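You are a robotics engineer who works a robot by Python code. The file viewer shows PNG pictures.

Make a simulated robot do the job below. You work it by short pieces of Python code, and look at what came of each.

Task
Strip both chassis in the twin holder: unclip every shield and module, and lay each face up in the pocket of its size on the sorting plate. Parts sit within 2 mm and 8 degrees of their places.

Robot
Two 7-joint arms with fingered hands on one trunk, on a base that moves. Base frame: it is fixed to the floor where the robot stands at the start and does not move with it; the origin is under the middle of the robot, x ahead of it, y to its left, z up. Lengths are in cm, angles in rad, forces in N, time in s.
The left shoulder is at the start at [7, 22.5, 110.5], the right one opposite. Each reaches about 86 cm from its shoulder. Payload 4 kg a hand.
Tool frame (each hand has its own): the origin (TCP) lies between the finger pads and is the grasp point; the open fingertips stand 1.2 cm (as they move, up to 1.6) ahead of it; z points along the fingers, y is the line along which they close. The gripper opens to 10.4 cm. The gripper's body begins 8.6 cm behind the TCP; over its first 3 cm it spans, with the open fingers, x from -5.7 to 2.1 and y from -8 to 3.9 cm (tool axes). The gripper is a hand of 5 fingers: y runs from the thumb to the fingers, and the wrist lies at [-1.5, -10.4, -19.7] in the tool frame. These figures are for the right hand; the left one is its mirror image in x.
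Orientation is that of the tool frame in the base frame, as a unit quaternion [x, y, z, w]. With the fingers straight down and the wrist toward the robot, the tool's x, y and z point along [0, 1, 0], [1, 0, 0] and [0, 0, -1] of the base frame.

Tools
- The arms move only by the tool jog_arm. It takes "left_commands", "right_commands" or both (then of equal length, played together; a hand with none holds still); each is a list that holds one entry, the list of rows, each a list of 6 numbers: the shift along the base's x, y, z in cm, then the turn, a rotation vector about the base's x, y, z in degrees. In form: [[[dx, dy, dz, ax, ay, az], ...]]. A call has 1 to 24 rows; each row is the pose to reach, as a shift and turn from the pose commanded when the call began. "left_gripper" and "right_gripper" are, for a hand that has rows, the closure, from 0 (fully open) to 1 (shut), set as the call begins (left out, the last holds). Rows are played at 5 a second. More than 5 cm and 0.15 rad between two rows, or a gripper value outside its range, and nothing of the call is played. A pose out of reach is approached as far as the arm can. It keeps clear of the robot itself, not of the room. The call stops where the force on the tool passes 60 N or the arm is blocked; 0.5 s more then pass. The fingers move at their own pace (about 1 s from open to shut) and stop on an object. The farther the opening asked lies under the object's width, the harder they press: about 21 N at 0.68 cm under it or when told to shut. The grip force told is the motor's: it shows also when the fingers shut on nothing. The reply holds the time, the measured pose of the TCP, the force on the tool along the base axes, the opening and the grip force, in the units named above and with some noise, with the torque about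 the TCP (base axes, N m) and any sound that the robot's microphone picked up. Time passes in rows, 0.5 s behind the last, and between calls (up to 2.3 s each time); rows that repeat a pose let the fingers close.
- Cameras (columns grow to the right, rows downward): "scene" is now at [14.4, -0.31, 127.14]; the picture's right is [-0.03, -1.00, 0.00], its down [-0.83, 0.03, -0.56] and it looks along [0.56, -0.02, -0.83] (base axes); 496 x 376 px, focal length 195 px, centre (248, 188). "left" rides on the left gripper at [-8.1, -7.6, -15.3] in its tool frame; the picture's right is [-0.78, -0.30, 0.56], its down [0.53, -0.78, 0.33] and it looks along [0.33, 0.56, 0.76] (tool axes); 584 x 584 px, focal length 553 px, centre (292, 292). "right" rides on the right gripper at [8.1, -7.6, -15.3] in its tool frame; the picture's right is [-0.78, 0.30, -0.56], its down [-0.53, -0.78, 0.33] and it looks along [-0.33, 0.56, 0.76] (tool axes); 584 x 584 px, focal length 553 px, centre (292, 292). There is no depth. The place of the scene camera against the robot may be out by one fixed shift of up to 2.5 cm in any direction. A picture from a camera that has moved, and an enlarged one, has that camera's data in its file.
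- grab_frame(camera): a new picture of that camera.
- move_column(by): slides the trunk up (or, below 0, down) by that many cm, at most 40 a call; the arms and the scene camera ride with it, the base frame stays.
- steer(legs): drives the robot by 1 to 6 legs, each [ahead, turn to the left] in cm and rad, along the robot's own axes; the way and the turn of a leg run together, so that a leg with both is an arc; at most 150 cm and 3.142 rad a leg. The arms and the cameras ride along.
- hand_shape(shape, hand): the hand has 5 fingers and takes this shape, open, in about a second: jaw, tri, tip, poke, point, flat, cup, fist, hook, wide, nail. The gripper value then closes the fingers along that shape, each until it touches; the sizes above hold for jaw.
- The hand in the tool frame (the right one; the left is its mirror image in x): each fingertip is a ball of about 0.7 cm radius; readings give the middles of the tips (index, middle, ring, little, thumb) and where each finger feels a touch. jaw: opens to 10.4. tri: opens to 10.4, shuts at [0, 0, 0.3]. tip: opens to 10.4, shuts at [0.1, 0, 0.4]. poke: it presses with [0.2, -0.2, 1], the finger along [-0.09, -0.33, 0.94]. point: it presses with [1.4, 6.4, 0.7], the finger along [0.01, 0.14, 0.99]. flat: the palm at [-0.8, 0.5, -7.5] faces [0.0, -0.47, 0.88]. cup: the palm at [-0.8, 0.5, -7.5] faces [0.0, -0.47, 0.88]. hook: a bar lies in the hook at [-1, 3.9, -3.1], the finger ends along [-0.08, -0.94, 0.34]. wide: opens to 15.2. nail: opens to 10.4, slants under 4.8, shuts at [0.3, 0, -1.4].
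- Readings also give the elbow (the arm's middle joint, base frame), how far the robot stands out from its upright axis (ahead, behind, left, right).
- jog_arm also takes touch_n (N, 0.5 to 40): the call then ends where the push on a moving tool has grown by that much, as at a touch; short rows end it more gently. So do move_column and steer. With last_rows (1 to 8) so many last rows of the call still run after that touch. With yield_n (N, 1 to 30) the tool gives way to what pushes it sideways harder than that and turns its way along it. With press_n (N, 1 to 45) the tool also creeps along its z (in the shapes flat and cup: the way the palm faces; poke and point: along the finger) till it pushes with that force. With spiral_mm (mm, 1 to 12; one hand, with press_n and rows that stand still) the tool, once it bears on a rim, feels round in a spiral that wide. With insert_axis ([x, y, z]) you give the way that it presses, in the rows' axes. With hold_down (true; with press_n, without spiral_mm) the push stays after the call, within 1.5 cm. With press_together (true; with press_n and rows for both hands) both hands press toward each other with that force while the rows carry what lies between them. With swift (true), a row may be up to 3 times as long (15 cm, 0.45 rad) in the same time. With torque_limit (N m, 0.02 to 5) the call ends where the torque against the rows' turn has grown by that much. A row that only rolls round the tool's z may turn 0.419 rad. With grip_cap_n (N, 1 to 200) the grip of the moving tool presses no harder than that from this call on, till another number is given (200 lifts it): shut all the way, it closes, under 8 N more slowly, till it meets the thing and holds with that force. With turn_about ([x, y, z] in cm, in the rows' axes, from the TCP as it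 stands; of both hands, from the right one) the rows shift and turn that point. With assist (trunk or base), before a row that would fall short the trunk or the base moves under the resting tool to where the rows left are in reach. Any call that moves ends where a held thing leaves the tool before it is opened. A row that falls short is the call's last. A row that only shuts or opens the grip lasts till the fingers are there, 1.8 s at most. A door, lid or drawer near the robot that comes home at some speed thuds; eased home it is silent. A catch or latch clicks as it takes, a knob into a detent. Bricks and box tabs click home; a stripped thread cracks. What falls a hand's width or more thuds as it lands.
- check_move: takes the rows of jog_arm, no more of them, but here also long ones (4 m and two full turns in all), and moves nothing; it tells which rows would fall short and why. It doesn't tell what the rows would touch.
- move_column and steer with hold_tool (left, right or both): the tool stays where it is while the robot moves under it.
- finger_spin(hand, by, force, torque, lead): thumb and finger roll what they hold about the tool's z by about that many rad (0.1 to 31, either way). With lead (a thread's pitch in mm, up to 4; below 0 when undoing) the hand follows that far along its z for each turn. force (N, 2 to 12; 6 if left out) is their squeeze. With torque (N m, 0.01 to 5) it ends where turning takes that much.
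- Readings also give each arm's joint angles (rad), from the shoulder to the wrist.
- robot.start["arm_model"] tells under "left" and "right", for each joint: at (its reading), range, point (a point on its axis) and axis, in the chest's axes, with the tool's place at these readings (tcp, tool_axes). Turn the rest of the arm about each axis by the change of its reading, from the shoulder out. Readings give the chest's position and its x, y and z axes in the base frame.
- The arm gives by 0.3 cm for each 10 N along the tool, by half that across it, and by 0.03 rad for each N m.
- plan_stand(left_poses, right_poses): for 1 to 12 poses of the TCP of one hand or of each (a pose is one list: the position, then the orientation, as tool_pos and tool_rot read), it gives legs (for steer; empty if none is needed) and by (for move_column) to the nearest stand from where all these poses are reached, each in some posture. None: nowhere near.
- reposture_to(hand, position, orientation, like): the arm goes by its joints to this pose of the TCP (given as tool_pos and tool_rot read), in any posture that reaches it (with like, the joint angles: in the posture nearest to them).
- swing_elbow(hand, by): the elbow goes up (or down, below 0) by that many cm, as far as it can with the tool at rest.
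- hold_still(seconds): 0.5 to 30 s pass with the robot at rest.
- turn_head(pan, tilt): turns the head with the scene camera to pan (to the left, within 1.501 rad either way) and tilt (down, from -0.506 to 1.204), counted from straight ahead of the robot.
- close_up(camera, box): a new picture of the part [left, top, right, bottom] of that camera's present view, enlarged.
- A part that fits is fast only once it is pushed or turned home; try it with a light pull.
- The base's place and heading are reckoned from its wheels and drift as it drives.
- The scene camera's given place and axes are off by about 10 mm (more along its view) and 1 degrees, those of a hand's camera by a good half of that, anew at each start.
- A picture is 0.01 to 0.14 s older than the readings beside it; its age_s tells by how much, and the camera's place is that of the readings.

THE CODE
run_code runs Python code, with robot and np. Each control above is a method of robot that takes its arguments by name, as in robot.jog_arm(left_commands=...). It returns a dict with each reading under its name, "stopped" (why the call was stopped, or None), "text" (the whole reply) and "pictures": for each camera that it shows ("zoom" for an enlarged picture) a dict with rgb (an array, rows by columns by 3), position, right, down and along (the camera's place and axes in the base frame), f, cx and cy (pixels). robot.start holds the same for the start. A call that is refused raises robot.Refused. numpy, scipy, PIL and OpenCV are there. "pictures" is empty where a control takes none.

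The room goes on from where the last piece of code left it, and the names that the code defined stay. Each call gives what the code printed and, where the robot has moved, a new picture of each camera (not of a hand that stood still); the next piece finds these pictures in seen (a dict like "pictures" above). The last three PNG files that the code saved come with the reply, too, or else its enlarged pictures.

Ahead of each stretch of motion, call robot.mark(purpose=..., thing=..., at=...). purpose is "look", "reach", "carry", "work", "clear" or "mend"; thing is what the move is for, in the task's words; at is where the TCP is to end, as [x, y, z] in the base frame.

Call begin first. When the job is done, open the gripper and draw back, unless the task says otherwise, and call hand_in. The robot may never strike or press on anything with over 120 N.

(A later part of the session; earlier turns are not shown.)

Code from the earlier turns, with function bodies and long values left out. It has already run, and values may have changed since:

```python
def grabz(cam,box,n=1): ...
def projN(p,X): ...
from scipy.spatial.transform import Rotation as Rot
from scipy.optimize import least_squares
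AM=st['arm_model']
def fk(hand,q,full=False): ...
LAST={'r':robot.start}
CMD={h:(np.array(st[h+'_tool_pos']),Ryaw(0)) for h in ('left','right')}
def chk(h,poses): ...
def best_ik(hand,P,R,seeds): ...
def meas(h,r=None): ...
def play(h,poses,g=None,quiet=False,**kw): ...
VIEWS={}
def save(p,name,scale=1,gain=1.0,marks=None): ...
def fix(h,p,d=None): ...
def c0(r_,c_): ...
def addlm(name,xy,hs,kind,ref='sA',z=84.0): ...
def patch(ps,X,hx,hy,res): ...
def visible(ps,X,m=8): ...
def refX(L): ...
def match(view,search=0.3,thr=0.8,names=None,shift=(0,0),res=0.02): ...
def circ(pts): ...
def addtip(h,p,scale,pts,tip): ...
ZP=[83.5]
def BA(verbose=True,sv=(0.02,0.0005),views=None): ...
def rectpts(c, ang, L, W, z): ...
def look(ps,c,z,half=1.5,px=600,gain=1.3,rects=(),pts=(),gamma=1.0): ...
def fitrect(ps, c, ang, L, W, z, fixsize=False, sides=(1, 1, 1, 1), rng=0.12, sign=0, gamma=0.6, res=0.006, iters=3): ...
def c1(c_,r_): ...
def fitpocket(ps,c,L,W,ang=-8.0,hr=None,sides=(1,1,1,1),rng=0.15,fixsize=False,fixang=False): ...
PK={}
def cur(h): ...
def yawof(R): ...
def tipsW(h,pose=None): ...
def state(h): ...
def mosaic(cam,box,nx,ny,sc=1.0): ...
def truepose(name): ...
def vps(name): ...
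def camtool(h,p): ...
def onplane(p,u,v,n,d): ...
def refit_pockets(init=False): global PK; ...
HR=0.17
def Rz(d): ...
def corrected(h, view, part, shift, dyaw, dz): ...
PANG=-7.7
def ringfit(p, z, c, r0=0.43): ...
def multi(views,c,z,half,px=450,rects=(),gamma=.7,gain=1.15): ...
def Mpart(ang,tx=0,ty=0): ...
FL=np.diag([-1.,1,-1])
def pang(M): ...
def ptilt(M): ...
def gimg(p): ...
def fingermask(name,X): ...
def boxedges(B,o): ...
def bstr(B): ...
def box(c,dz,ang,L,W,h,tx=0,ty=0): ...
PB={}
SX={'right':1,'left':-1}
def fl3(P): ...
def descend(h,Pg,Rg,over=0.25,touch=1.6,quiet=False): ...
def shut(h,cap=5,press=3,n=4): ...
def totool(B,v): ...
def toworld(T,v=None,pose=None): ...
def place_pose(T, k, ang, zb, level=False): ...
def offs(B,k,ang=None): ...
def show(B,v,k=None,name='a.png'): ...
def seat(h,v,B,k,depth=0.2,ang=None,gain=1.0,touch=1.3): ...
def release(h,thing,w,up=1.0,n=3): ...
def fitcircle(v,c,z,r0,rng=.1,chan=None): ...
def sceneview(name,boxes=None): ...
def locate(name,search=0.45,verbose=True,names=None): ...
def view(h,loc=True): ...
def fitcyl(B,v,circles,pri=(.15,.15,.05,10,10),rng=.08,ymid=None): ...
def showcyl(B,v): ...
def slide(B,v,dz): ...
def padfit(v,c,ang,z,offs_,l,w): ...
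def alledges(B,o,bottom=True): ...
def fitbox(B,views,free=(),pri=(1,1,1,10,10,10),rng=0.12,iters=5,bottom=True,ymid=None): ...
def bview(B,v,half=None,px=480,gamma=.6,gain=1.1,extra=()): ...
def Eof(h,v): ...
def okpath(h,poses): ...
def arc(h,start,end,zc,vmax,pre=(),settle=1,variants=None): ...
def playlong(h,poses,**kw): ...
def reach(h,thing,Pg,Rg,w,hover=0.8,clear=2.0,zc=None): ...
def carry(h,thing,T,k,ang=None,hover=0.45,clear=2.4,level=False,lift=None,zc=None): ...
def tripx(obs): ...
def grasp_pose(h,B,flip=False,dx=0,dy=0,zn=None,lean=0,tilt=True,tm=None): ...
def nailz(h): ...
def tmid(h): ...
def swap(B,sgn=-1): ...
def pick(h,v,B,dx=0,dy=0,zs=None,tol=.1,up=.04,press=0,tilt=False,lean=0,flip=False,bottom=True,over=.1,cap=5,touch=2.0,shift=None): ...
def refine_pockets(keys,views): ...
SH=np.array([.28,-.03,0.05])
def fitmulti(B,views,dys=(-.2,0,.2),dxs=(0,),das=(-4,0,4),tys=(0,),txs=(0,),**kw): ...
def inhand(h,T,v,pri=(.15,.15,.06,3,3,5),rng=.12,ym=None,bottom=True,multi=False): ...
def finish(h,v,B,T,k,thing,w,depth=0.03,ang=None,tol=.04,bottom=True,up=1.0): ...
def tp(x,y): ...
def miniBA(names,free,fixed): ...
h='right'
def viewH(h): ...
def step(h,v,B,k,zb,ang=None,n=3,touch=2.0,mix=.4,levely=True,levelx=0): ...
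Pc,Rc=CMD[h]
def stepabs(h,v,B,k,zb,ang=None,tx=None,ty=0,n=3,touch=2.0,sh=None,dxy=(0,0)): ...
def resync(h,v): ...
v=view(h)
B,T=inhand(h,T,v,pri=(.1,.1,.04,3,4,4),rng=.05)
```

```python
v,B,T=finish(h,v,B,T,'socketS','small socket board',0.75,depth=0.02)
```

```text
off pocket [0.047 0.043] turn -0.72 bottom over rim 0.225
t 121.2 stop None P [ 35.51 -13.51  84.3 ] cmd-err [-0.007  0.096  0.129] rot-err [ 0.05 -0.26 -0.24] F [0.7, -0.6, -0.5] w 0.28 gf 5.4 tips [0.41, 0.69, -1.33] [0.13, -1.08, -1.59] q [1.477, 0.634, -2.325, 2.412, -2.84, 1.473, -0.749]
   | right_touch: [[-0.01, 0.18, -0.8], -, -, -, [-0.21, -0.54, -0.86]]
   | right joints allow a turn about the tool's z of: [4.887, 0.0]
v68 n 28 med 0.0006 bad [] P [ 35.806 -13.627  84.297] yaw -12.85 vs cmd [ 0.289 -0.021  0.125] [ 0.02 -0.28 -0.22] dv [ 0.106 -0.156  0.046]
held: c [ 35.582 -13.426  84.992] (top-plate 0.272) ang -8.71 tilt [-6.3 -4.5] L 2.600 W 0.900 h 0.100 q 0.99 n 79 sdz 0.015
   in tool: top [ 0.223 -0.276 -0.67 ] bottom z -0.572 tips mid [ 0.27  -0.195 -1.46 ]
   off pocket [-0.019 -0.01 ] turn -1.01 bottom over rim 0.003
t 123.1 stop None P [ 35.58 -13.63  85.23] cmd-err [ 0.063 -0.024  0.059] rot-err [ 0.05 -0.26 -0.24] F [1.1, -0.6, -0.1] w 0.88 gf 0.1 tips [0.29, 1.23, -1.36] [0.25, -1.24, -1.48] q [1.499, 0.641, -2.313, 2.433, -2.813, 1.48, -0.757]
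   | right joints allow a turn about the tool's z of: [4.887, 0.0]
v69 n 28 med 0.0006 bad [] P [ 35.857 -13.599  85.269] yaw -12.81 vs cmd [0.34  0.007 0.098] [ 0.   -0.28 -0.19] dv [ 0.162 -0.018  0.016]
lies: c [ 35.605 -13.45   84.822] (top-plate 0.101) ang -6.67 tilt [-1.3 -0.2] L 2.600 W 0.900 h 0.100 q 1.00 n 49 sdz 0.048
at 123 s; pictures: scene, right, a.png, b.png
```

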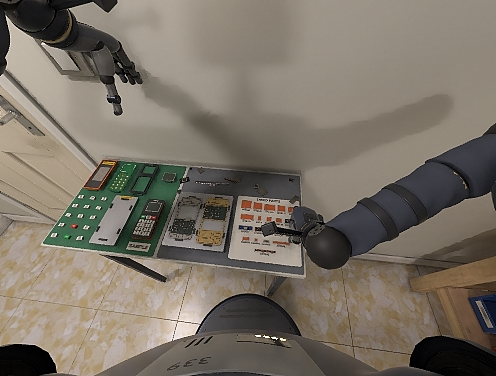

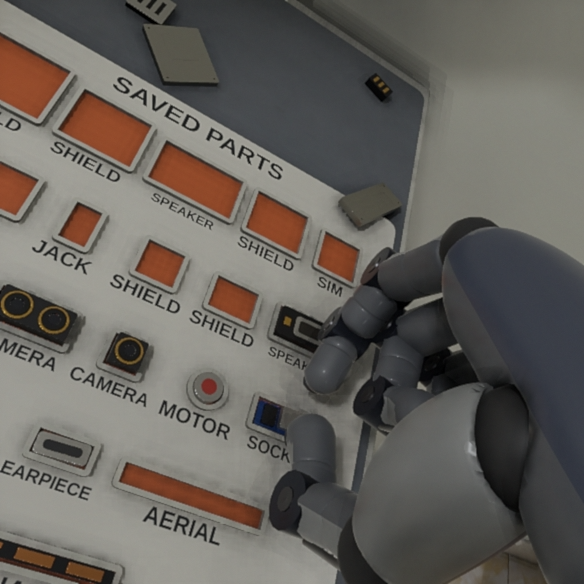

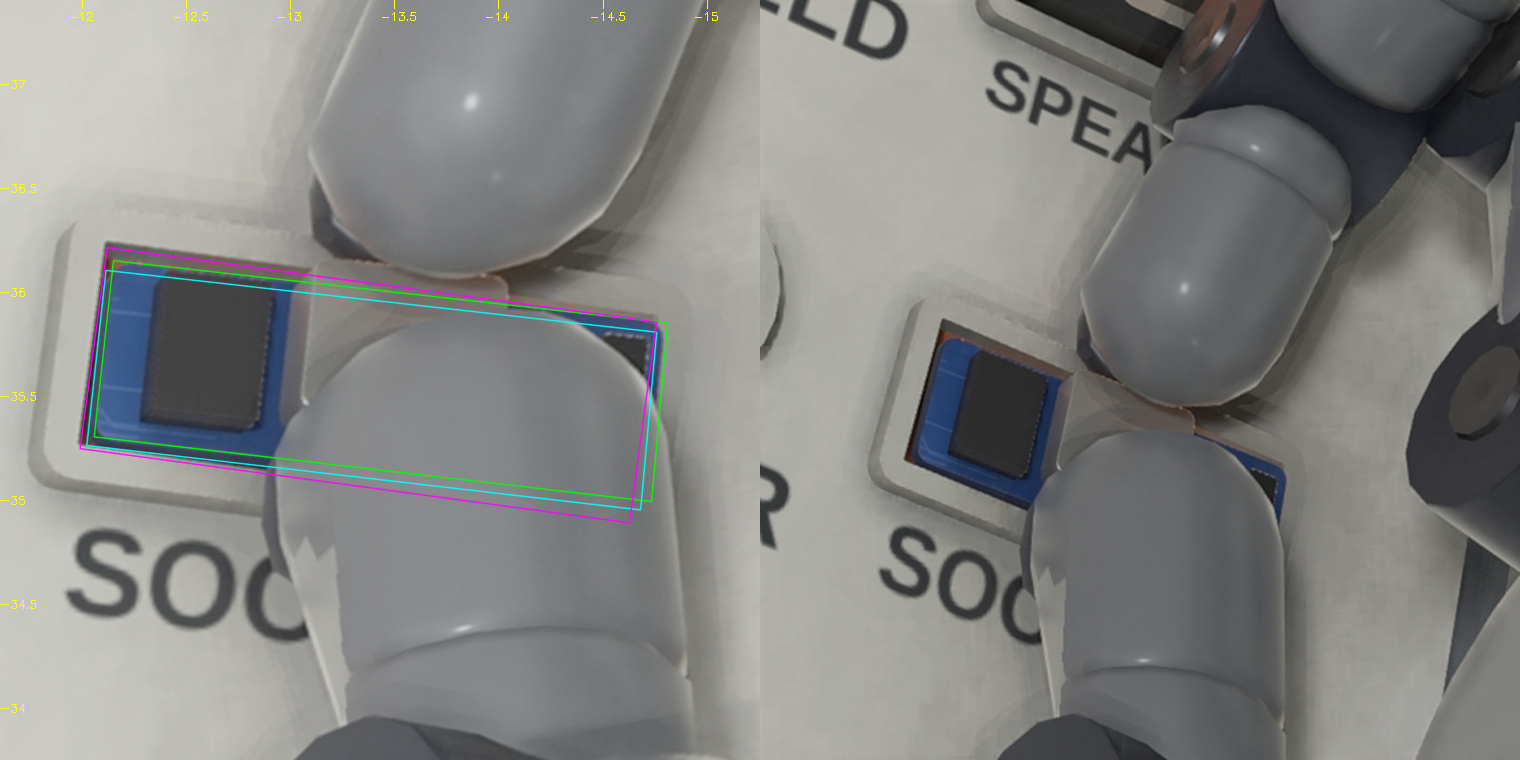

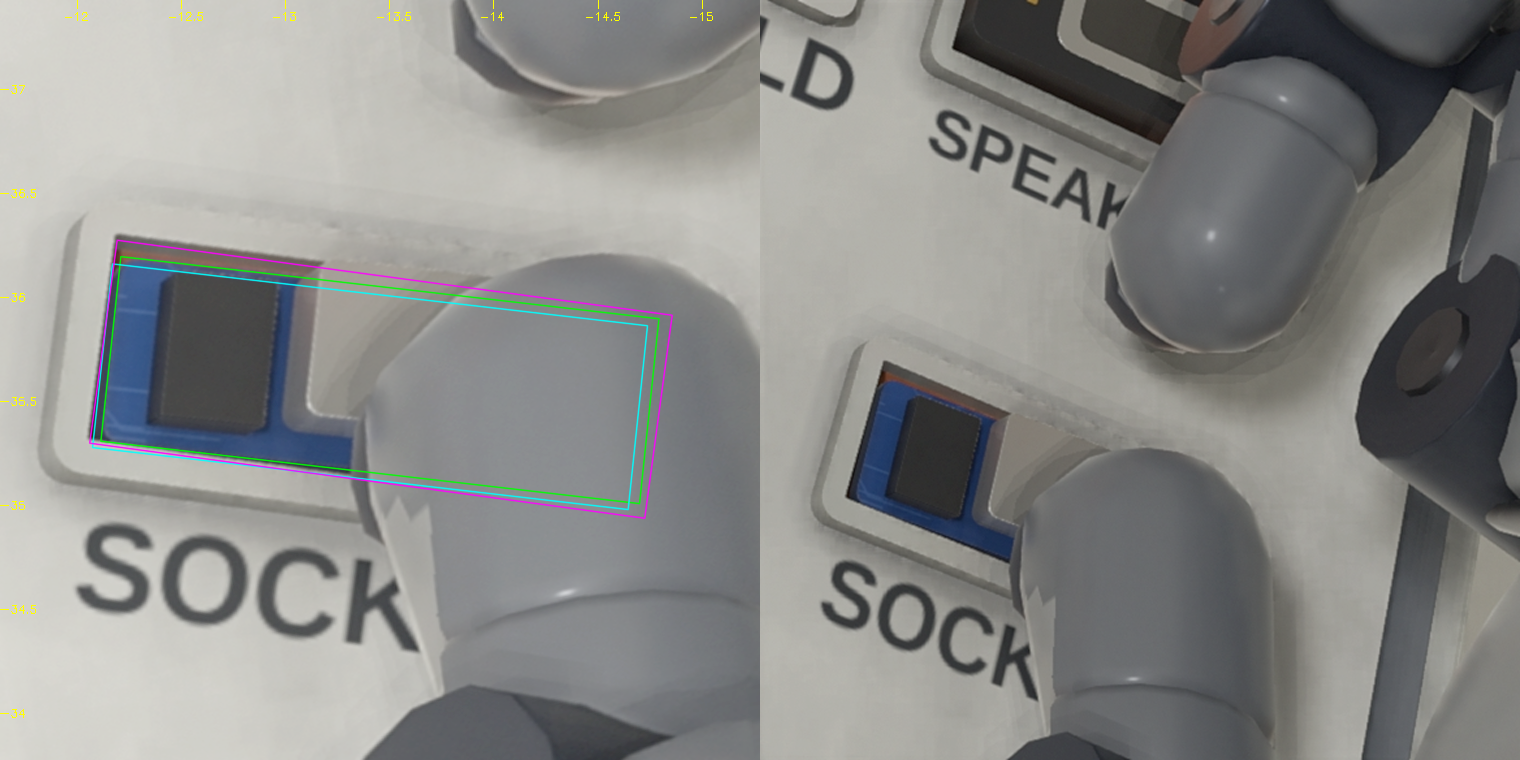

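```python
def addzoom(v,boxes):
    h=VIEWS[v]['h'];p0=VIEWS[v]['ps'][0]
    for b in boxes:
        p=grabz(h,b,1)
        for k in ('position','right','down','along'):pass
        VIEWS[v]['ps'].append(p)
p=grabz('right',[310,150,430,270],1);p0=VIEWS[v]['ps'][0];print(p['position'],p0['position'],p['along'],p0['along'],p['f'],p['cx'],p['cy'])
addzoom(v,[[310,150,430,270],[330,40,430,140],[110,0,240,130]])
print({k:bstr(b) for k,b in PB.items()})
Bd=dict(PB['shieldD'])
vs=['v64','v65','v66','v69']
Bd=fitmulti(Bd,vs,pri=(.4,.4,.1,4,4,5),dxs=(-.2,0,.2));print(bstr(Bd))
save(np.hstack([bview(Bd,vv,px=450) for vv in vs]),'a.png')
save(np.hstack([VIEWS[v]['ps'][i]['rgb'] for i in (-3,-2,-1)]),'b.png',gain=1.5)
```

```text
[ 29.97  -5.81 101.51] [ 29.97  -5.81 101.51] [ 0.473 -0.358 -0.805] [ 0.473 -0.358 -0.805] 2692.3 -87.6 691.1
{'speakerS': 'c [35.366 -1.269 85.134] (top-plate 0.414) ang -9.30 tilt [-11.7   0.5] L 2.600 W 1.200 h 0.400 q 0.97 n 842 sdz 0.011', 'aerialL': 'c [33.166 -3.812 85.218] (top-plate 0.498) ang 57.15 tilt [ 0. -0.] L 5.500 W 0.400 h 0.350 q 1.00 n 640 sdz 0.034', 'ear': 'c [39.783 -6.326 85.016] (top-plate 0.296) ang 71.58 tilt [ 0.6 -0.2] L 1.500 W 0.600 h 0.279 q 0.92 n 367 sdz 0.007', 'socketL': 'c [34.388  2.613 84.84 ] (top-plate 0.120) ang 55.94 tilt [ 0. -0.] L 3.997 W 1.095 h 0.120 q 0.95 n 330 sdz 0.005', 'dual': 'c [43.272  5.247 86.235] (top-plate 1.515) ang -90.15 tilt [ 0. -0.] L 2.200 W 1.000 h 0.450 q 0.85 n 556 sdz 0.006', 'socketS': 'c [36.985  7.813 85.541] (top-plate 0.821) ang 6.71 tilt [-5.6  0.5] L 2.600 W 0.900 h 0.110 q 0.92 n 241 sdz 0.010', 'shieldD': 'c [ 46.599 -16.355  84.937] (top-plate 0.217) ang 46.29 tilt [-6.8  9.3] L 3.800 W 1.500 h 0.215 q 1.00 n 532 sdz 0.009'}
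c [ 46.701 -16.393  84.869] (top-plate 0.149) ang 45.09 tilt [ 0.9 10. ] L 3.800 W 1.500 h 0.215 q 0.84 n 687 sdz 0.016
at 123 s; pictures: a.png, b.png
```

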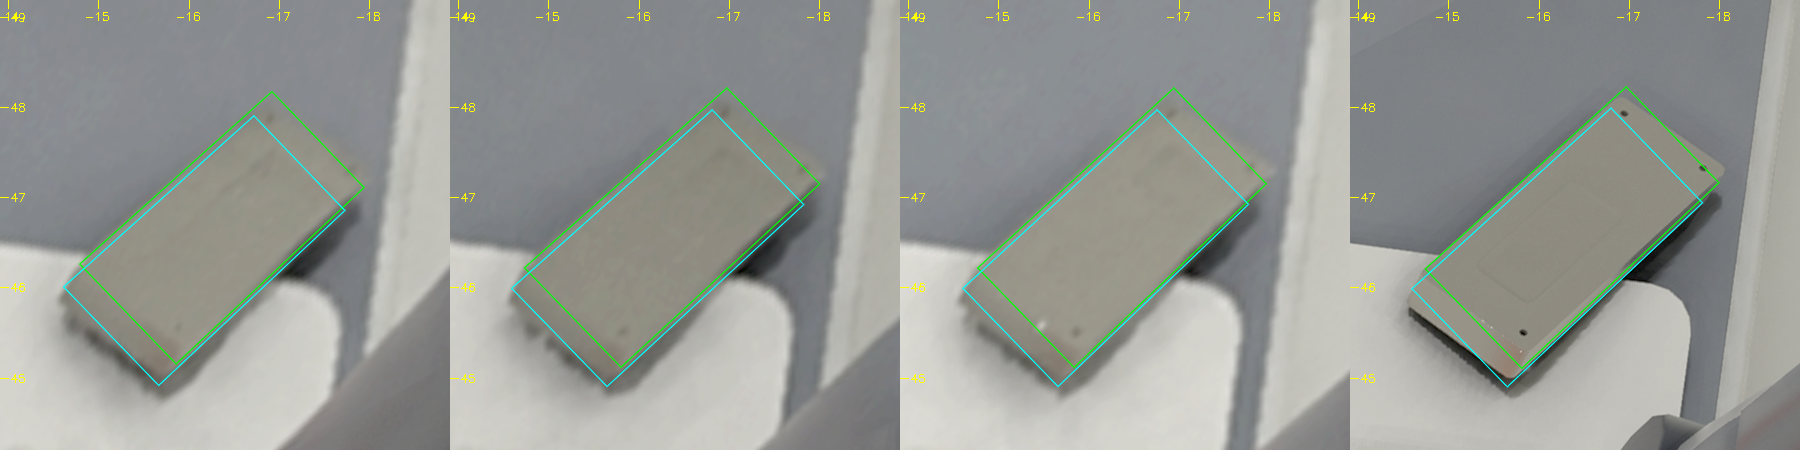

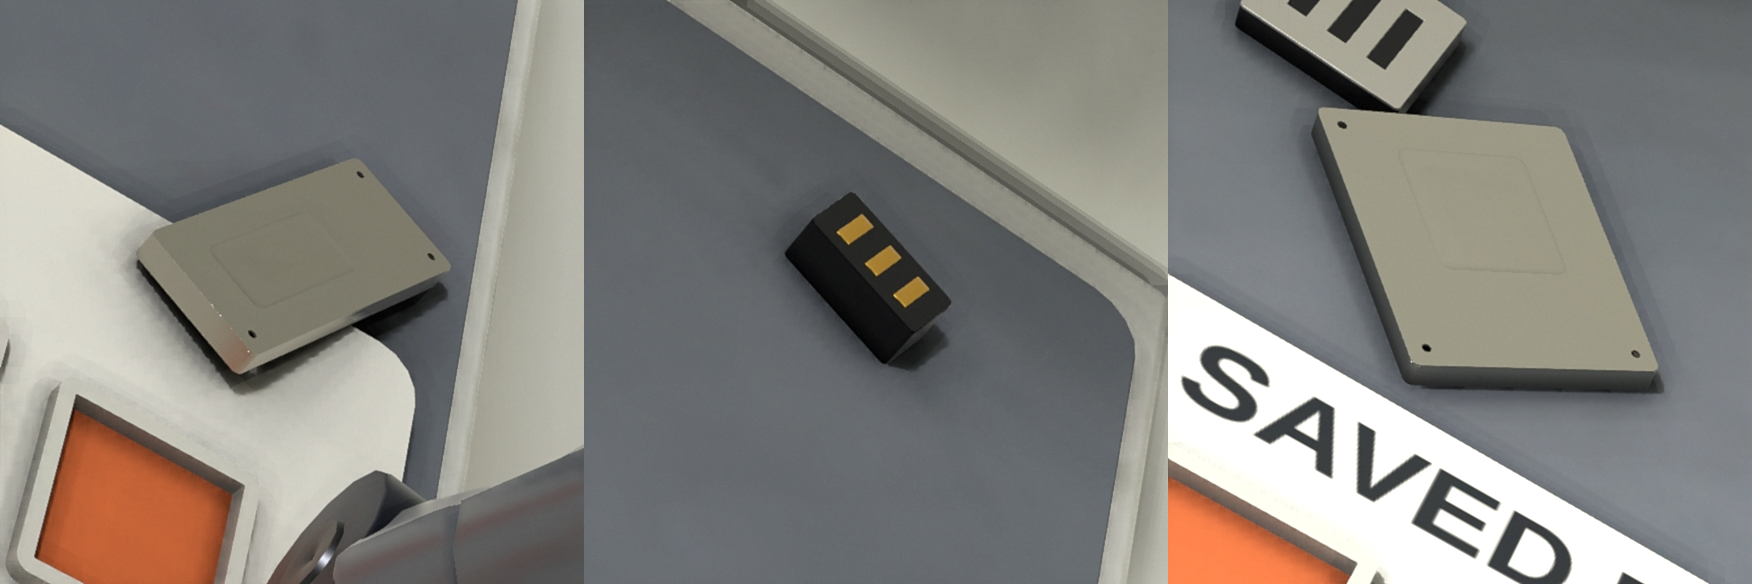

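```python
def pnp(B,obs,pri=(1,1,1,20,20,20),free=()):
    # obs: (picture, (sx,sy,top), (u,v))
    def mk(x):
        C=dict(B);C['c']=B['c']+x[:3];C['M']=B['M']@Rot.from_rotvec(x[3:6]).as_matrix()
        for i,k in enumerate('LWh'):C[k]=B[k]+x[6+i]
        return C
    def f(x):
        C=mk(x);e=[]
        for p,(sx,sy,top),uv in obs:
            X=C['c']+C['M']@np.array([sx*C['L']/2,sy*C['W']/2,0 if top else -C['h']]);e+=list((projN(p,X[None,None])[0,0]-uv)/2)
        return np.r_[e,x/np.r_[pri[:3],np.radians(pri[3:]),[.5 if k in free else 1e-4 for k in 'LWh']]]
    s=least_squares(f,np.zeros(9));print('pnp res',np.abs(s.fun[:-9]).max()*2);return mk(s.x)
p=vps('v69')[-3]
Bd=dict(PB['shieldD'])
print([projN(p,(Bd['c']+Bd['M']@np.array([sx*1.9,sy*.75,0]))[None,None])[0,0] for sx,sy in((1,1),(1,-1),(-1,-1),(-1,1))])
Bd=pnp(Bd,[(p,(1,1,1),(358,156)),(p,(1,-1,1),(454,267)),(p,(-1,-1,1),(255,354)),(p,(-1,1,1),(157,229)),(p,(-1,1,0),(135,256)),(p,(-1,-1,0),(237,378))],free='h');print(bstr(Bd))
for vs in (['v69'],['v64','v65','v66','v69']):
    Bf=fitbox(Bd,vs,pri=(.3,.3,.2,4,4,5),rng=.06,free='h');print(bstr(Bf))
save(np.hstack([bview(Bf,vv,px=450) for vv in vs]),'a.png')
```

```text
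[array([359.055, 160.039]), array([455.008, 272.311]), array([253.438, 367.332]), array([148.837, 241.602])]
pnp res 2.89385028117249
c [ 46.967 -16.555  84.66 ] (top-plate -0.060) ang 46.04 tilt [-6.7 10.1] L 3.800 W 1.500 h 0.345 q 1.00 n 532 sdz 0.009
c [ 46.711 -16.37   84.909] (top-plate 0.189) ang 46.04 tilt [-7.2 10.1] L 3.800 W 1.500 h 0.290 q 0.99 n 260 sdz 0.041
c [ 46.743 -16.395  84.867] (top-plate 0.147) ang 45.98 tilt [-6.1  9.9] L 3.800 W 1.500 h 0.273 q 0.79 n 753 sdz 0.016
at 123 s; pictures: a.png
```

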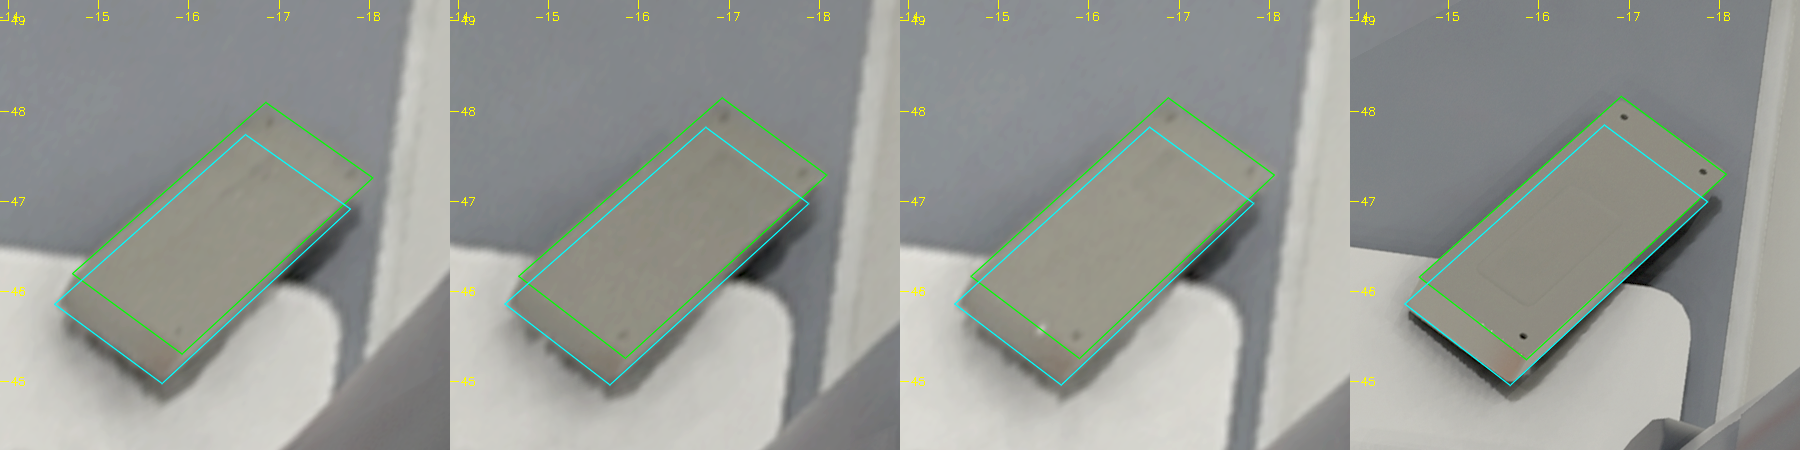

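```python
Bd=fitbox(Bd,['v69'],pri=(.3,.3,.2,4,4,5),rng=.06,free='h');Bd=slide(Bd,'v69',84.93-Bd['c'][2]);Bd['h']=.28;Bd=fitbox(Bd,['v69'],pri=(.3,.3,.02,4,4,5),rng=.05);print(bstr(Bd))
PB['shieldD']=Bd
def gpose(h,B,tx,ty,dz=0.05,dx=0,dy=0,ang=None,zn=-.68,tm=None):
    M=Mpart(pang(B['M']) if ang is None else ang,tx,ty)
    cb=B['c']-(B['h']-dz)*B['M'][:,2]+dx*B['M'][:,0]+dy*B['M'][:,1]
    R=M@FL;tm=tm if tm is not None else [0.28*SX[h],-0.04]
    return cb-R@np.array([tm[0],tm[1],zn]),R
def chestinv(P,R):
    r=LAST['r'];c=np.array(r['chest position']);A=np.array(r['chest axes']).T
    return A.T@(P-c),A.T@R
def margin(h,P,R,seeds=None):
    Pc,Rc=chestinv(P,R);sc,q=best_ik(h,Pc,Rc,seeds or [np.array(LAST['r'][h+'_joint angles'])]);return round(sc,2),q.round(2)
print(fk('right',LAST['r']['right_joint angles'])[0],chestinv(*meas('right'))[0])
for ty in (10,5,0,-5):
    Pg,Rg=gpose(h,Bd,-6,ty);Pg=Pg-SH
    try:
        poses=arc(h,CMD[h],(Pg+[0,0,.8],Rg),Pg[2]+2.0,3.5);ok=len(poses)
    except Exception as e: ok=str(e)
    print(ty,Pg,margin(h,Pg,Rg),ok)
```

```text
c [ 46.683 -16.349  84.937] (top-plate 0.217) ang 46.05 tilt [-7.4 10.1] L 3.800 W 1.500 h 0.280 q 0.98 n 260 sdz 0.018
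[ 35.507 -13.535 -36.948] [ 35.597 -13.61  -36.903]
10 [ 46.443 -16.445  83.944] (np.float64(0.1), array([ 1.6 ,  0.88, -2.2 ,  1.86, -1.69,  0.42, -2.91])) 12
5 [ 46.489 -16.488  83.96 ] (np.float64(0.3), array([ 1.59,  0.88, -2.18,  1.91, -1.95,  0.47, -2.7 ])) 12
0 [ 46.533 -16.529  83.982] (np.float64(0.42), array([ 1.52,  0.9 , -2.1 ,  1.96, -2.15,  0.57, -2.58])) 12
-5 [ 46.576 -16.568  84.009] (np.float64(0.5), array([ 1.47,  0.9 , -2.03,  2.  , -2.31,  0.68, -2.5 ])) 12
at 123 s; pictures: scene
```

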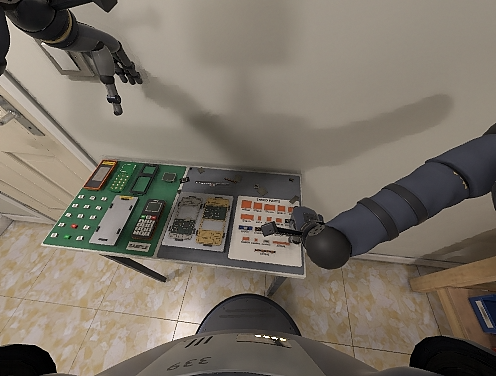

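```python
B=dict(Bd);Pg,Rg=gpose(h,B,-5,5,dz=.07)
r=reach(h,'long shield',Pg-SH,Rg,1.75,hover=.7,clear=1.8)
v=view(h);B=fitbox(B,[v,'v69'],pri=(.2,.2,.1,3,3,4),rng=.1,free='h');print(bstr(B))
print(tmid(h),nailz(h))
ps=VIEWS[v]['ps'];save(np.hstack([ps[2]['rgb'],bview(B,v,px=584),bview(B,'v69',px=584)]),'a.png',gain=1.2)
```

```text
t 125.9 stop None P [ 46.37 -16.39  84.54] cmd-err [-0.131  0.09  -0.14 ] rot-err [ 0.13 -0.02  0.06] F [0.3, 0.3, -0.1] w 1.72 gf 0.0 tips [0.24, 1.54, -1.31] [0.16, -1.76, -1.52] q [1.66, 0.866, -2.269, 1.929, -1.977, 0.41, -2.639]
   | right joints allow a turn about the tool's z of: [6.109, 0.0]
v70 n 13 med 0.0018 bad [] P [ 46.74  -16.598  84.701] yaw 46.35 vs cmd [ 0.238 -0.119  0.021] [ 0.09 -0.11  0.08] dv [ 0.138 -0.111  0.024]
c [ 46.705 -16.364  84.917] (top-plate 0.197) ang 46.09 tilt [-7.4 10.1] L 3.800 W 1.500 h 0.288 q 0.99 n 467 sdz 0.004
[ 0.2  -0.11] -0.6100000000000001
at 126 s; pictures: scene, right, a.png
```

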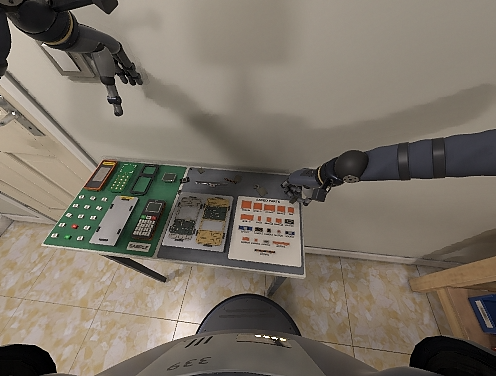

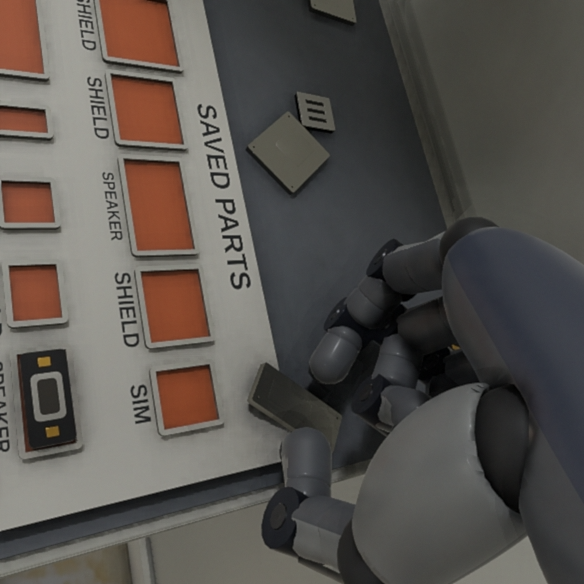

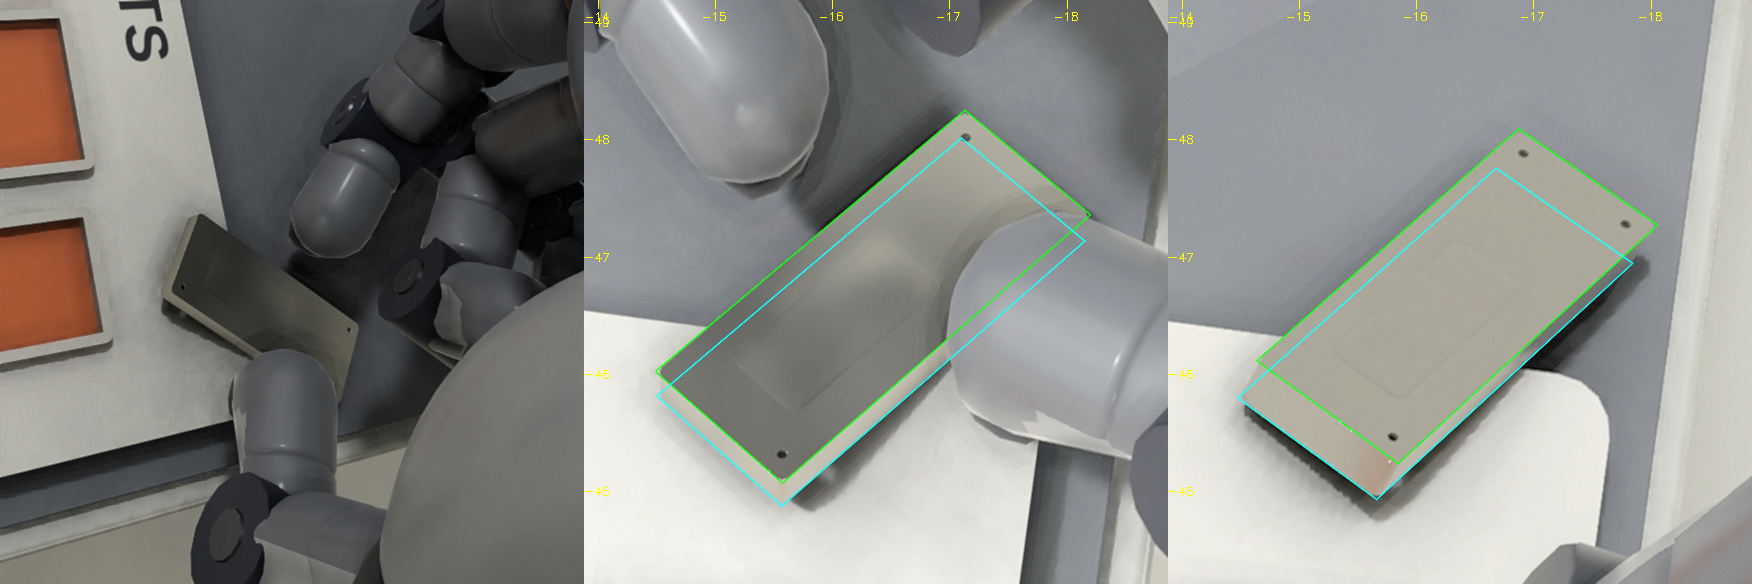

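```python
addzoom(v,[[230,70,360,200],[280,0,380,100]])
def pick2(h,v,B,tx,ty,dz=.07,dx=0,dy=0,ang=None,tol=.08,press=0,over=.03,touch=2.0,cap=5,bottom=True,mix=.5,Rg=None):
    t=np.array(LAST['r'][h+'_fingertips']);zn=(t[0][2]+.70+t[4][2]+.77)/2
    Pgt,Rg=gpose(h,B,tx,ty,dz,dx,dy,ang,zn,tmid(h));E=Eof(h,v);Ee=mix*E+(1-mix)*SH
    Pc=CMD[h][0];Pg=Pgt-Ee;D=Pc[2]-Pg[2]+over;n=max(3,int(np.ceil(D/.22)))
    fr=np.sin(np.linspace(0,np.pi/2,n+1)[1:])
    r=play(h,[(np.r_[Pg[:2],Pc[2]-D*f],Rg) for f in fr],touch_n=touch)
    if r['stopped']:CMD[h]=(np.r_[Pg[:2],cur(h)[0][2]],Rg)
    v=view(h);Pv,Rv=truepose(v);print('vs goal',Pv-Pgt);a=VIEWS[v]['ps'][1]['rgb']
    B1=fitbox(B,[v],pri=(.2,.2,.03,3,3,4),rng=.08,bottom=bottom);mv=np.linalg.norm(B1['c']-B['c']);print('before shut',bstr(B1),'moved %.2f'%mv)
    if Pv[2]-Pgt[2]<tol and mv<.2:
        if press: shut(h,cap=cap,press=press)
        else: play(h,[(CMD[h][0]+[0,0,.04 if r['stopped'] else 0],Rg)]*4,g=1.0,grip_cap_n=cap)
        v=view(h);B=fitmulti(B1,[v],pri=(.3,.3,.04,4,4,5),bottom=bottom,dys=(-.15,0,.15),txs=(0,-tx) if abs(tx)>2 else (0,));print(bstr(B))
    else: print('NOT shut');B=B1
    save(np.hstack([a,VIEWS[v]['ps'][1]['rgb'],bview(B,v,px=584)]),'a.png',gain=1.2)
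    T=totool(B,v);print('in tool',T['c'])
    return v,B,T
v,B,T=pick2(h,v,B,-4,5,dz=.08)
```

```text
t 127.1 stop None P [ 46.63 -16.27  83.99] cmd-err [0.085 0.066 0.043] rot-err [ 0.09 -0.1  -0.08] F [-0.1, -0.5, 0.6] w 1.72 gf 0.0 tips [0.24, 1.54, -1.31] [0.16, -1.76, -1.52] q [1.625, 0.871, -2.251, 1.923, -2.033, 0.396, -2.608]
   | right joints allow a turn about the tool's z of: [6.109, 0.0]
v71 n 13 med 0.0011 bad [] P [ 46.786 -16.365  84.103] yaw 46.29 vs cmd [ 0.241 -0.029  0.156] [ 0.17 -0.28  0.03] dv [ 0.126 -0.1    0.046]
vs goal [-0.018  0.045  0.09 ]
before shut c [ 46.709 -16.361  84.91 ] (top-plate 0.190) ang 46.15 tilt [-7.5 10. ] L 3.800 W 1.500 h 0.288 q 0.99 n 200 sdz 0.025 moved 0.01
NOT shut
in tool [ 0.127 -0.102 -0.794]
at 127 s; pictures: scene, right, a.png
```

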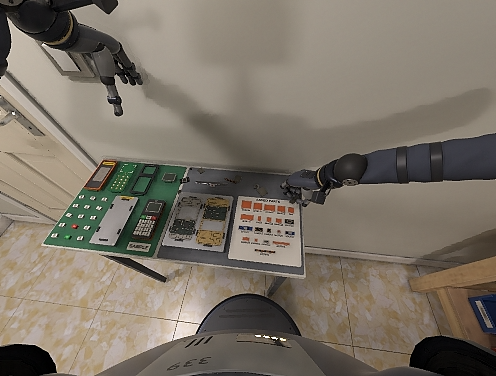

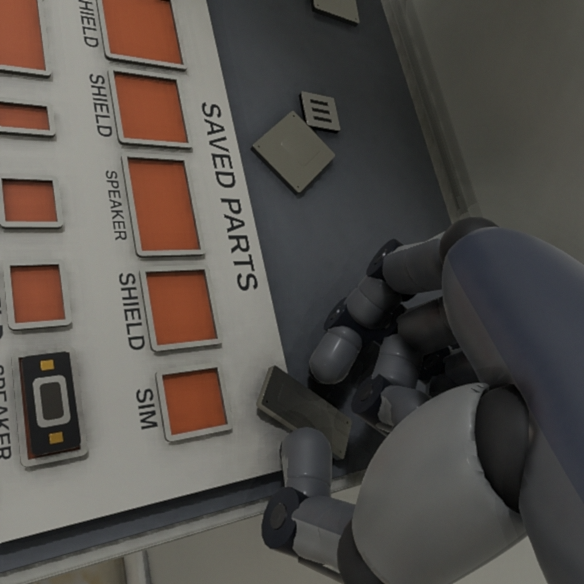

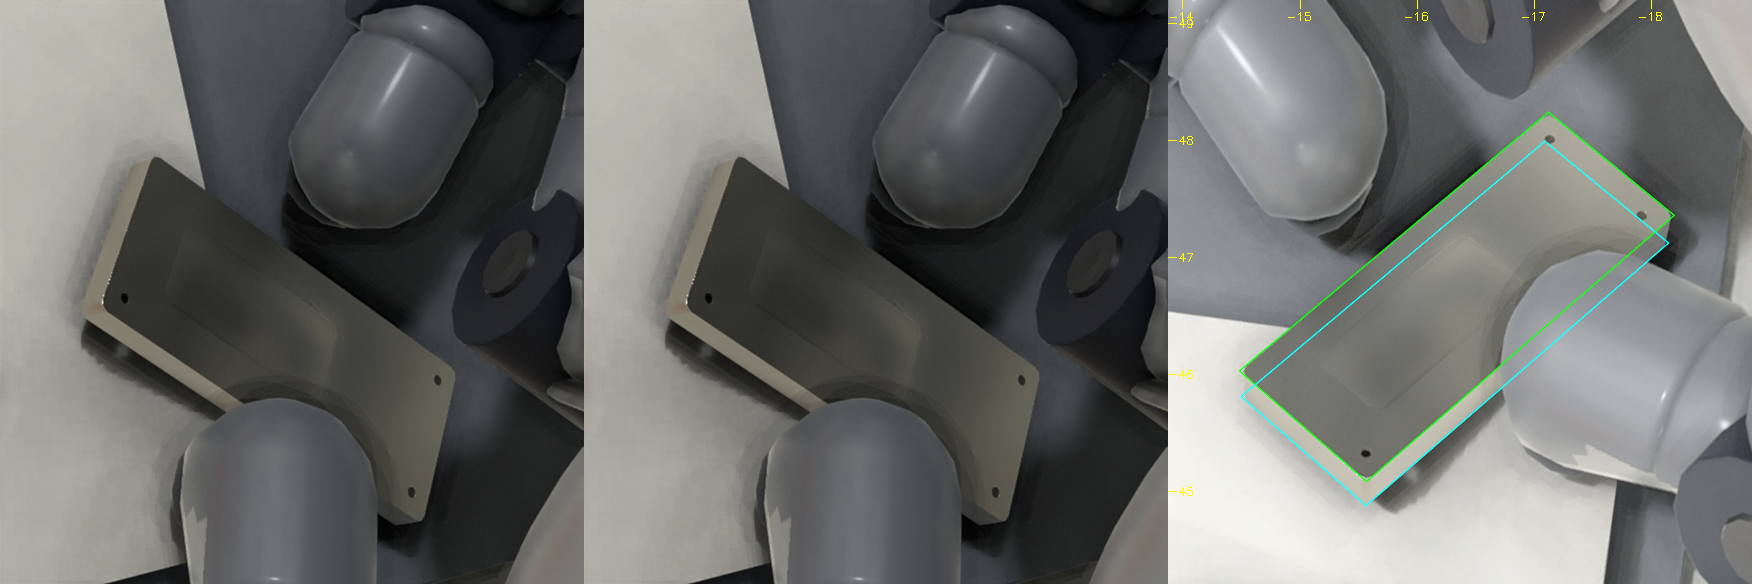

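```python
def close2(h,v,B,dz=0,cap=5,bottom=True,a=None,txs=(0,)):
    P,R=CMD[h];Pn=P-[0,0,dz]
    play(h,[(Pn,R)]*4,g=1.0,grip_cap_n=cap)
    v=view(h);B=fitmulti(B,[v],pri=(.3,.3,.04,4,4,5),bottom=bottom,dys=(-.15,0,.15),txs=txs);print(bstr(B))
    save(np.hstack(([] if a is None else [a])+[VIEWS[v]['ps'][1]['rgb'],bview(B,v,px=584)]),'a.png',gain=1.2)
    T=totool(B,v);print('in tool',T['c'])
    return v,B,T
def pick2(h,v,B,tx,ty,dz=.07,dx=0,dy=0,ang=None,tol=.08,press=0,over=.06,touch=2.0,cap=5,bottom=True,mix=.5,go_on=True):
    t=np.array(LAST['r'][h+'_fingertips']);zn=(t[0][2]+.70+t[4][2]+.77)/2
    Pgt,Rg=gpose(h,B,tx,ty,dz,dx,dy,ang,zn,tmid(h));E=Eof(h,v);Ee=mix*E+(1-mix)*SH
    Pc=CMD[h][0];Pg=Pgt-Ee;D=Pc[2]-Pg[2]+over;n=max(3,int(np.ceil(D/.22)))
    fr=np.sin(np.linspace(0,np.pi/2,n+1)[1:])
    r=play(h,[(np.r_[Pg[:2],Pc[2]-D*f],Rg) for f in fr],touch_n=touch)
    if r['stopped']:CMD[h]=(np.r_[Pg[:2],cur(h)[0][2]],Rg)
    v=view(h);Pv,Rv=truepose(v);ez=Pv[2]-Pgt[2];print('vs goal',Pv-Pgt);a=VIEWS[v]['ps'][1]['rgb']
    B1=fitbox(B,[v],pri=(.2,.2,.03,3,3,4),rng=.08,bottom=bottom);mv=np.linalg.norm(B1['c']-B['c']);print('before shut',bstr(B1),'moved %.2f'%mv)
    touching='[' in [l for l in r['text'].split('\n')+[h+'_touch: -'] if l.startswith(h+'_touch')][0].split(':')[1].strip()[1:]
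    if go_on and mv<.2 and (ez<tol or (ez<.2 and not r['stopped'] and not touching)):
        return close2(h,v,B1,dz=(-.04 if r['stopped'] else (0 if touching else max(0,ez-.01))),cap=cap,bottom=bottom,a=a,txs=(0,-tx) if abs(tx)>2 else (0,))
    print('NOT shut');save(np.hstack([a,bview(B1,v,px=584)]),'a.png',gain=1.2)
    return v,B1,totool(B1,v)
v,B,T=close2(h,v,B,dz=.09)
```

```text
t 128.8 stop None P [ 46.48 -16.19  83.87] cmd-err [-0.065  0.146  0.013] rot-err [ 0.09 -0.1  -0.08] F [-1.0, -0.1, 0.4] w 1.06 gf 4.7 tips [0.35, 1.23, -1.36] [0.29, -1.48, -1.49] q [1.621, 0.869, -2.25, 1.92, -2.035, 0.394, -2.606]
   | left_mean force: [0.04, 0.02, -0.02]
   | right_mean force: [-0.19, 0.05, 0.77]
   | right_touch: [[-0.03, 0.59, -0.83], -, -, -, [-0.12, -0.77, -0.87]]
   | right joints allow a turn about the tool's z of: [6.109, 0.0]
v72 n 13 med 0.0010 bad [] P [ 46.812 -16.357  83.975] yaw 46.30 vs cmd [ 0.267 -0.021  0.118] [ 0.12 -0.27  0.04] dv [ 0.204 -0.049  0.04 ]
c [ 46.736 -16.312  84.909] (top-plate 0.189) ang 45.98 tilt [-5.8  7.7] L 3.800 W 1.500 h 0.288 q 0.96 n 182 sdz 0.029
in tool [ 0.165 -0.08  -0.92 ]
at 129 s; pictures: scene, right, a.png
```

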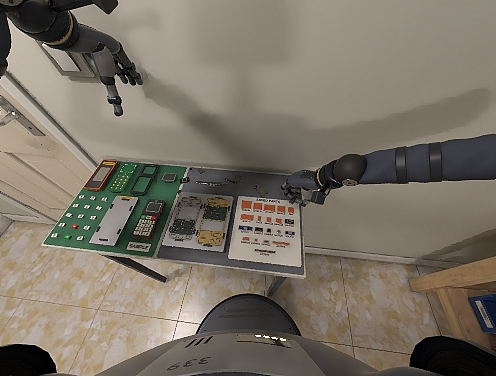

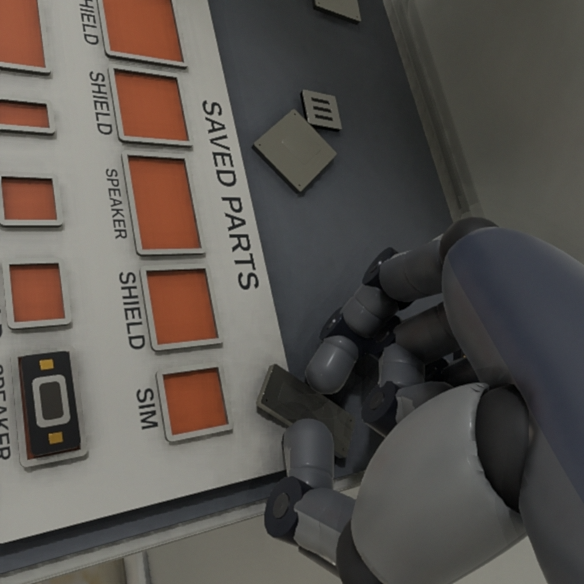

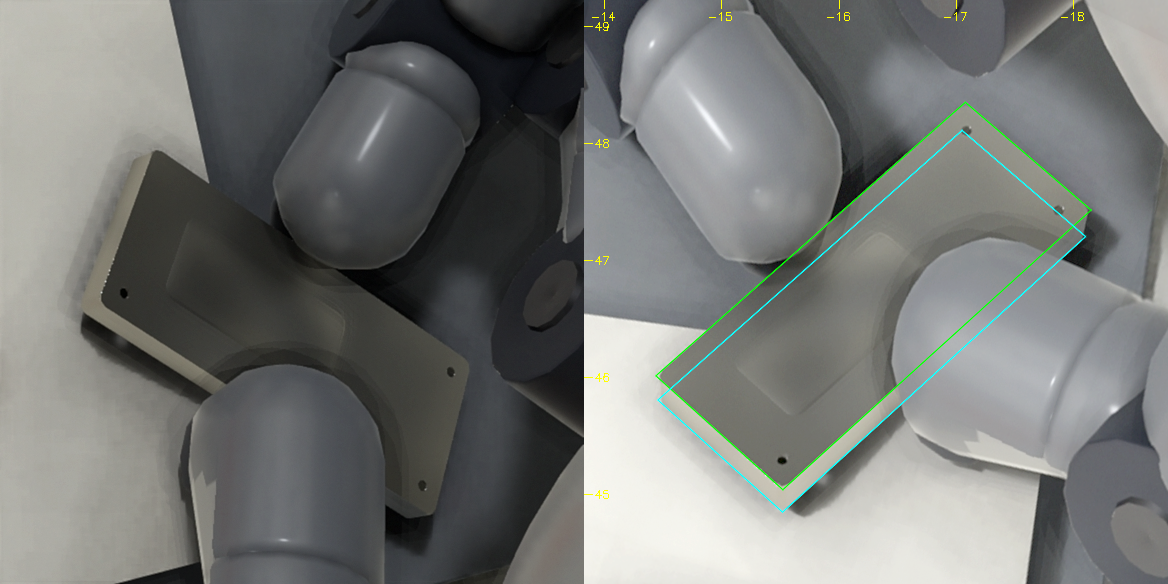

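```python
def lift(h,thing,k,dz=(.35,.8,1.2)):
    robot.mark(purpose='carry',thing=thing,at=fl3(np.r_[PK[k][0]-SH[:2],ZP[0]-.5]))
    P,R=CMD[h];return play(h,[(P+[0,0,z],R) for z in dz])
r=lift(h,'long shield','shieldD')
v=view(h);B,T=inhand(h,T,v,multi=True);show(B,v)
```

```text
t 129.9 stop None P [ 46.56 -16.24  85.14] cmd-err [0.015 0.096 0.083] rot-err [ 0.09 -0.1  -0.08] F [-0.3, -0.4, -0.1] w 1.06 gf 5.0 tips [0.35, 1.23, -1.36] [0.29, -1.48, -1.49] q [1.655, 0.88, -2.253, 1.943, -2.002, 0.41, -2.623]
   | right_touch: [[-0.11, 0.74, -0.81], -, -, -, [-0.06, -0.8, -0.8]]
   | right joints allow a turn about the tool's z of: [6.109, 0.0]
v73 n 14 med 0.0010 bad [] P [ 46.785 -16.35   85.132] yaw 46.29 vs cmd [ 0.241 -0.014  0.075] [ 0.14 -0.25  0.03] dv [ 0.184 -0.165  0.02 ]
held: c [ 46.7   -16.302  86.053] (top-plate 1.333) ang 45.86 tilt [-5.5  5.5] L 3.800 W 1.500 h 0.288 q 0.99 n 187 sdz 0.033
   in tool: top [ 0.173 -0.084 -0.906] bottom z -0.617 tips mid [ 0.32  -0.125 -1.425]
at 130 s; pictures: scene, right, a.png
```

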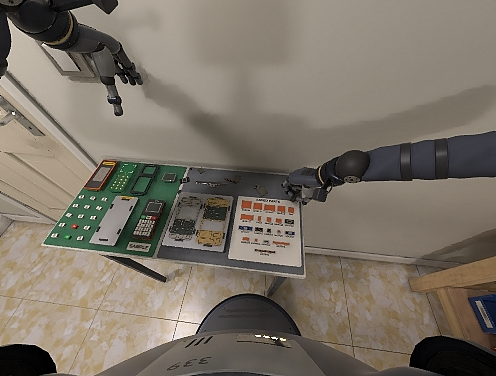

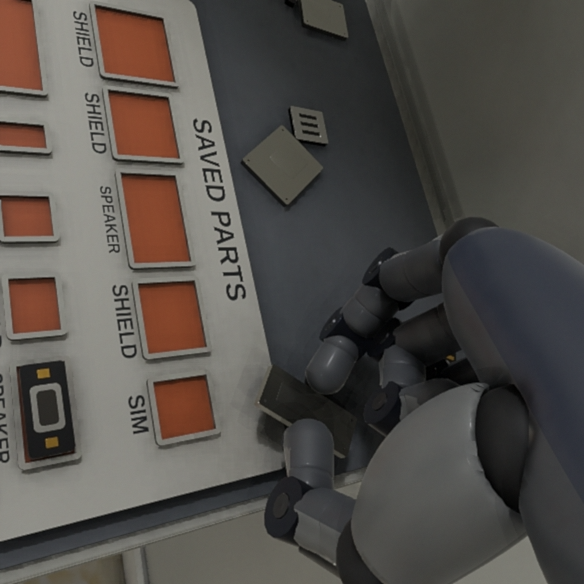

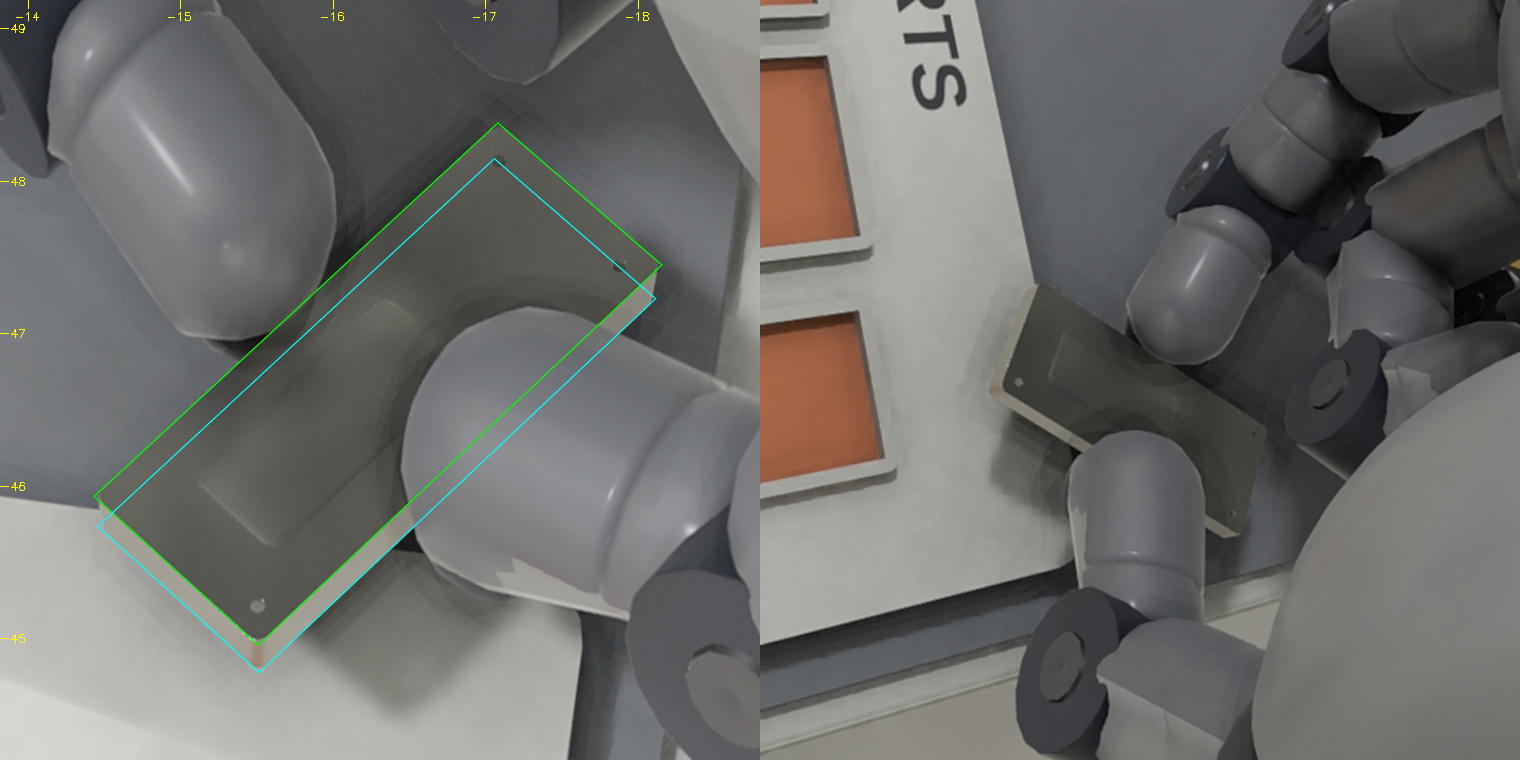

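```python
def carry2(h,thing,T,k,ang=None,hover=0.35,clear=2.0,level=False,zc=None,R=None):
    ang=PANG if ang is None else ang
    if R is not None:T=dict(T,Rlean=R)
    Pt,Rt=place_pose(T,k,ang,ZP[0]+HR+hover,level);Pt=Pt-SH
    robot.mark(purpose='carry',thing=thing,at=fl3(Pt-[0,0,hover]))
    dist=np.linalg.norm((Pt-CMD[h][0])[:2])
    poses=arc(h,CMD[h],(Pt,Rt),zc or max(Pt[2]-hover+clear,CMD[h][0][2]+.5),3.2 if dist>8 else 2.2,settle=1)
    return playlong(h,poses)
r=carry2(h,'long shield',T,'shieldD')
v=view(h);B,T=inhand(h,T,v,multi=True);offs(B,'shieldD');show(B,v,'shieldD')
```

```text
t 132.5 stop None P [40.86 -1.21 84.63] cmd-err [0.085 0.114 0.057] rot-err [-0.34 -0.3   0.07] F [0.6, 0.5, -0.2] w 1.05 gf 4.7 tips [0.35, 1.23, -1.36] [0.29, -1.48, -1.49] q [1.258, 0.311, -1.906, 2.073, -2.639, 1.648, -1.112]
   | right_touch: [[-0.13, 0.61, -0.79], -, -, -, [-0.12, -0.88, -0.77]]
   | right joints allow a turn about the tool's z of: [5.236, -1.571]
v74 n 3 med 0.0005 bad [] P [41.208 -1.41  84.679] yaw -6.97 vs cmd [ 0.432 -0.086  0.106] [-0.38 -0.35  0.15] dv [ 0.293 -0.075  0.038]
held: c [41.133 -1.212 85.566] (top-plate 0.846) ang -7.62 tilt [-1.4 -0.6] L 3.800 W 1.500 h 0.288 q 0.98 n 188 sdz 0.031
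   in tool: top [ 0.182 -0.092 -0.889] bottom z -0.601 tips mid [ 0.32  -0.125 -1.425]
   off pocket [ 0.14  -0.046] turn 0.08 bottom over rim 0.388
at 133 s; pictures: scene, right, a.png
```

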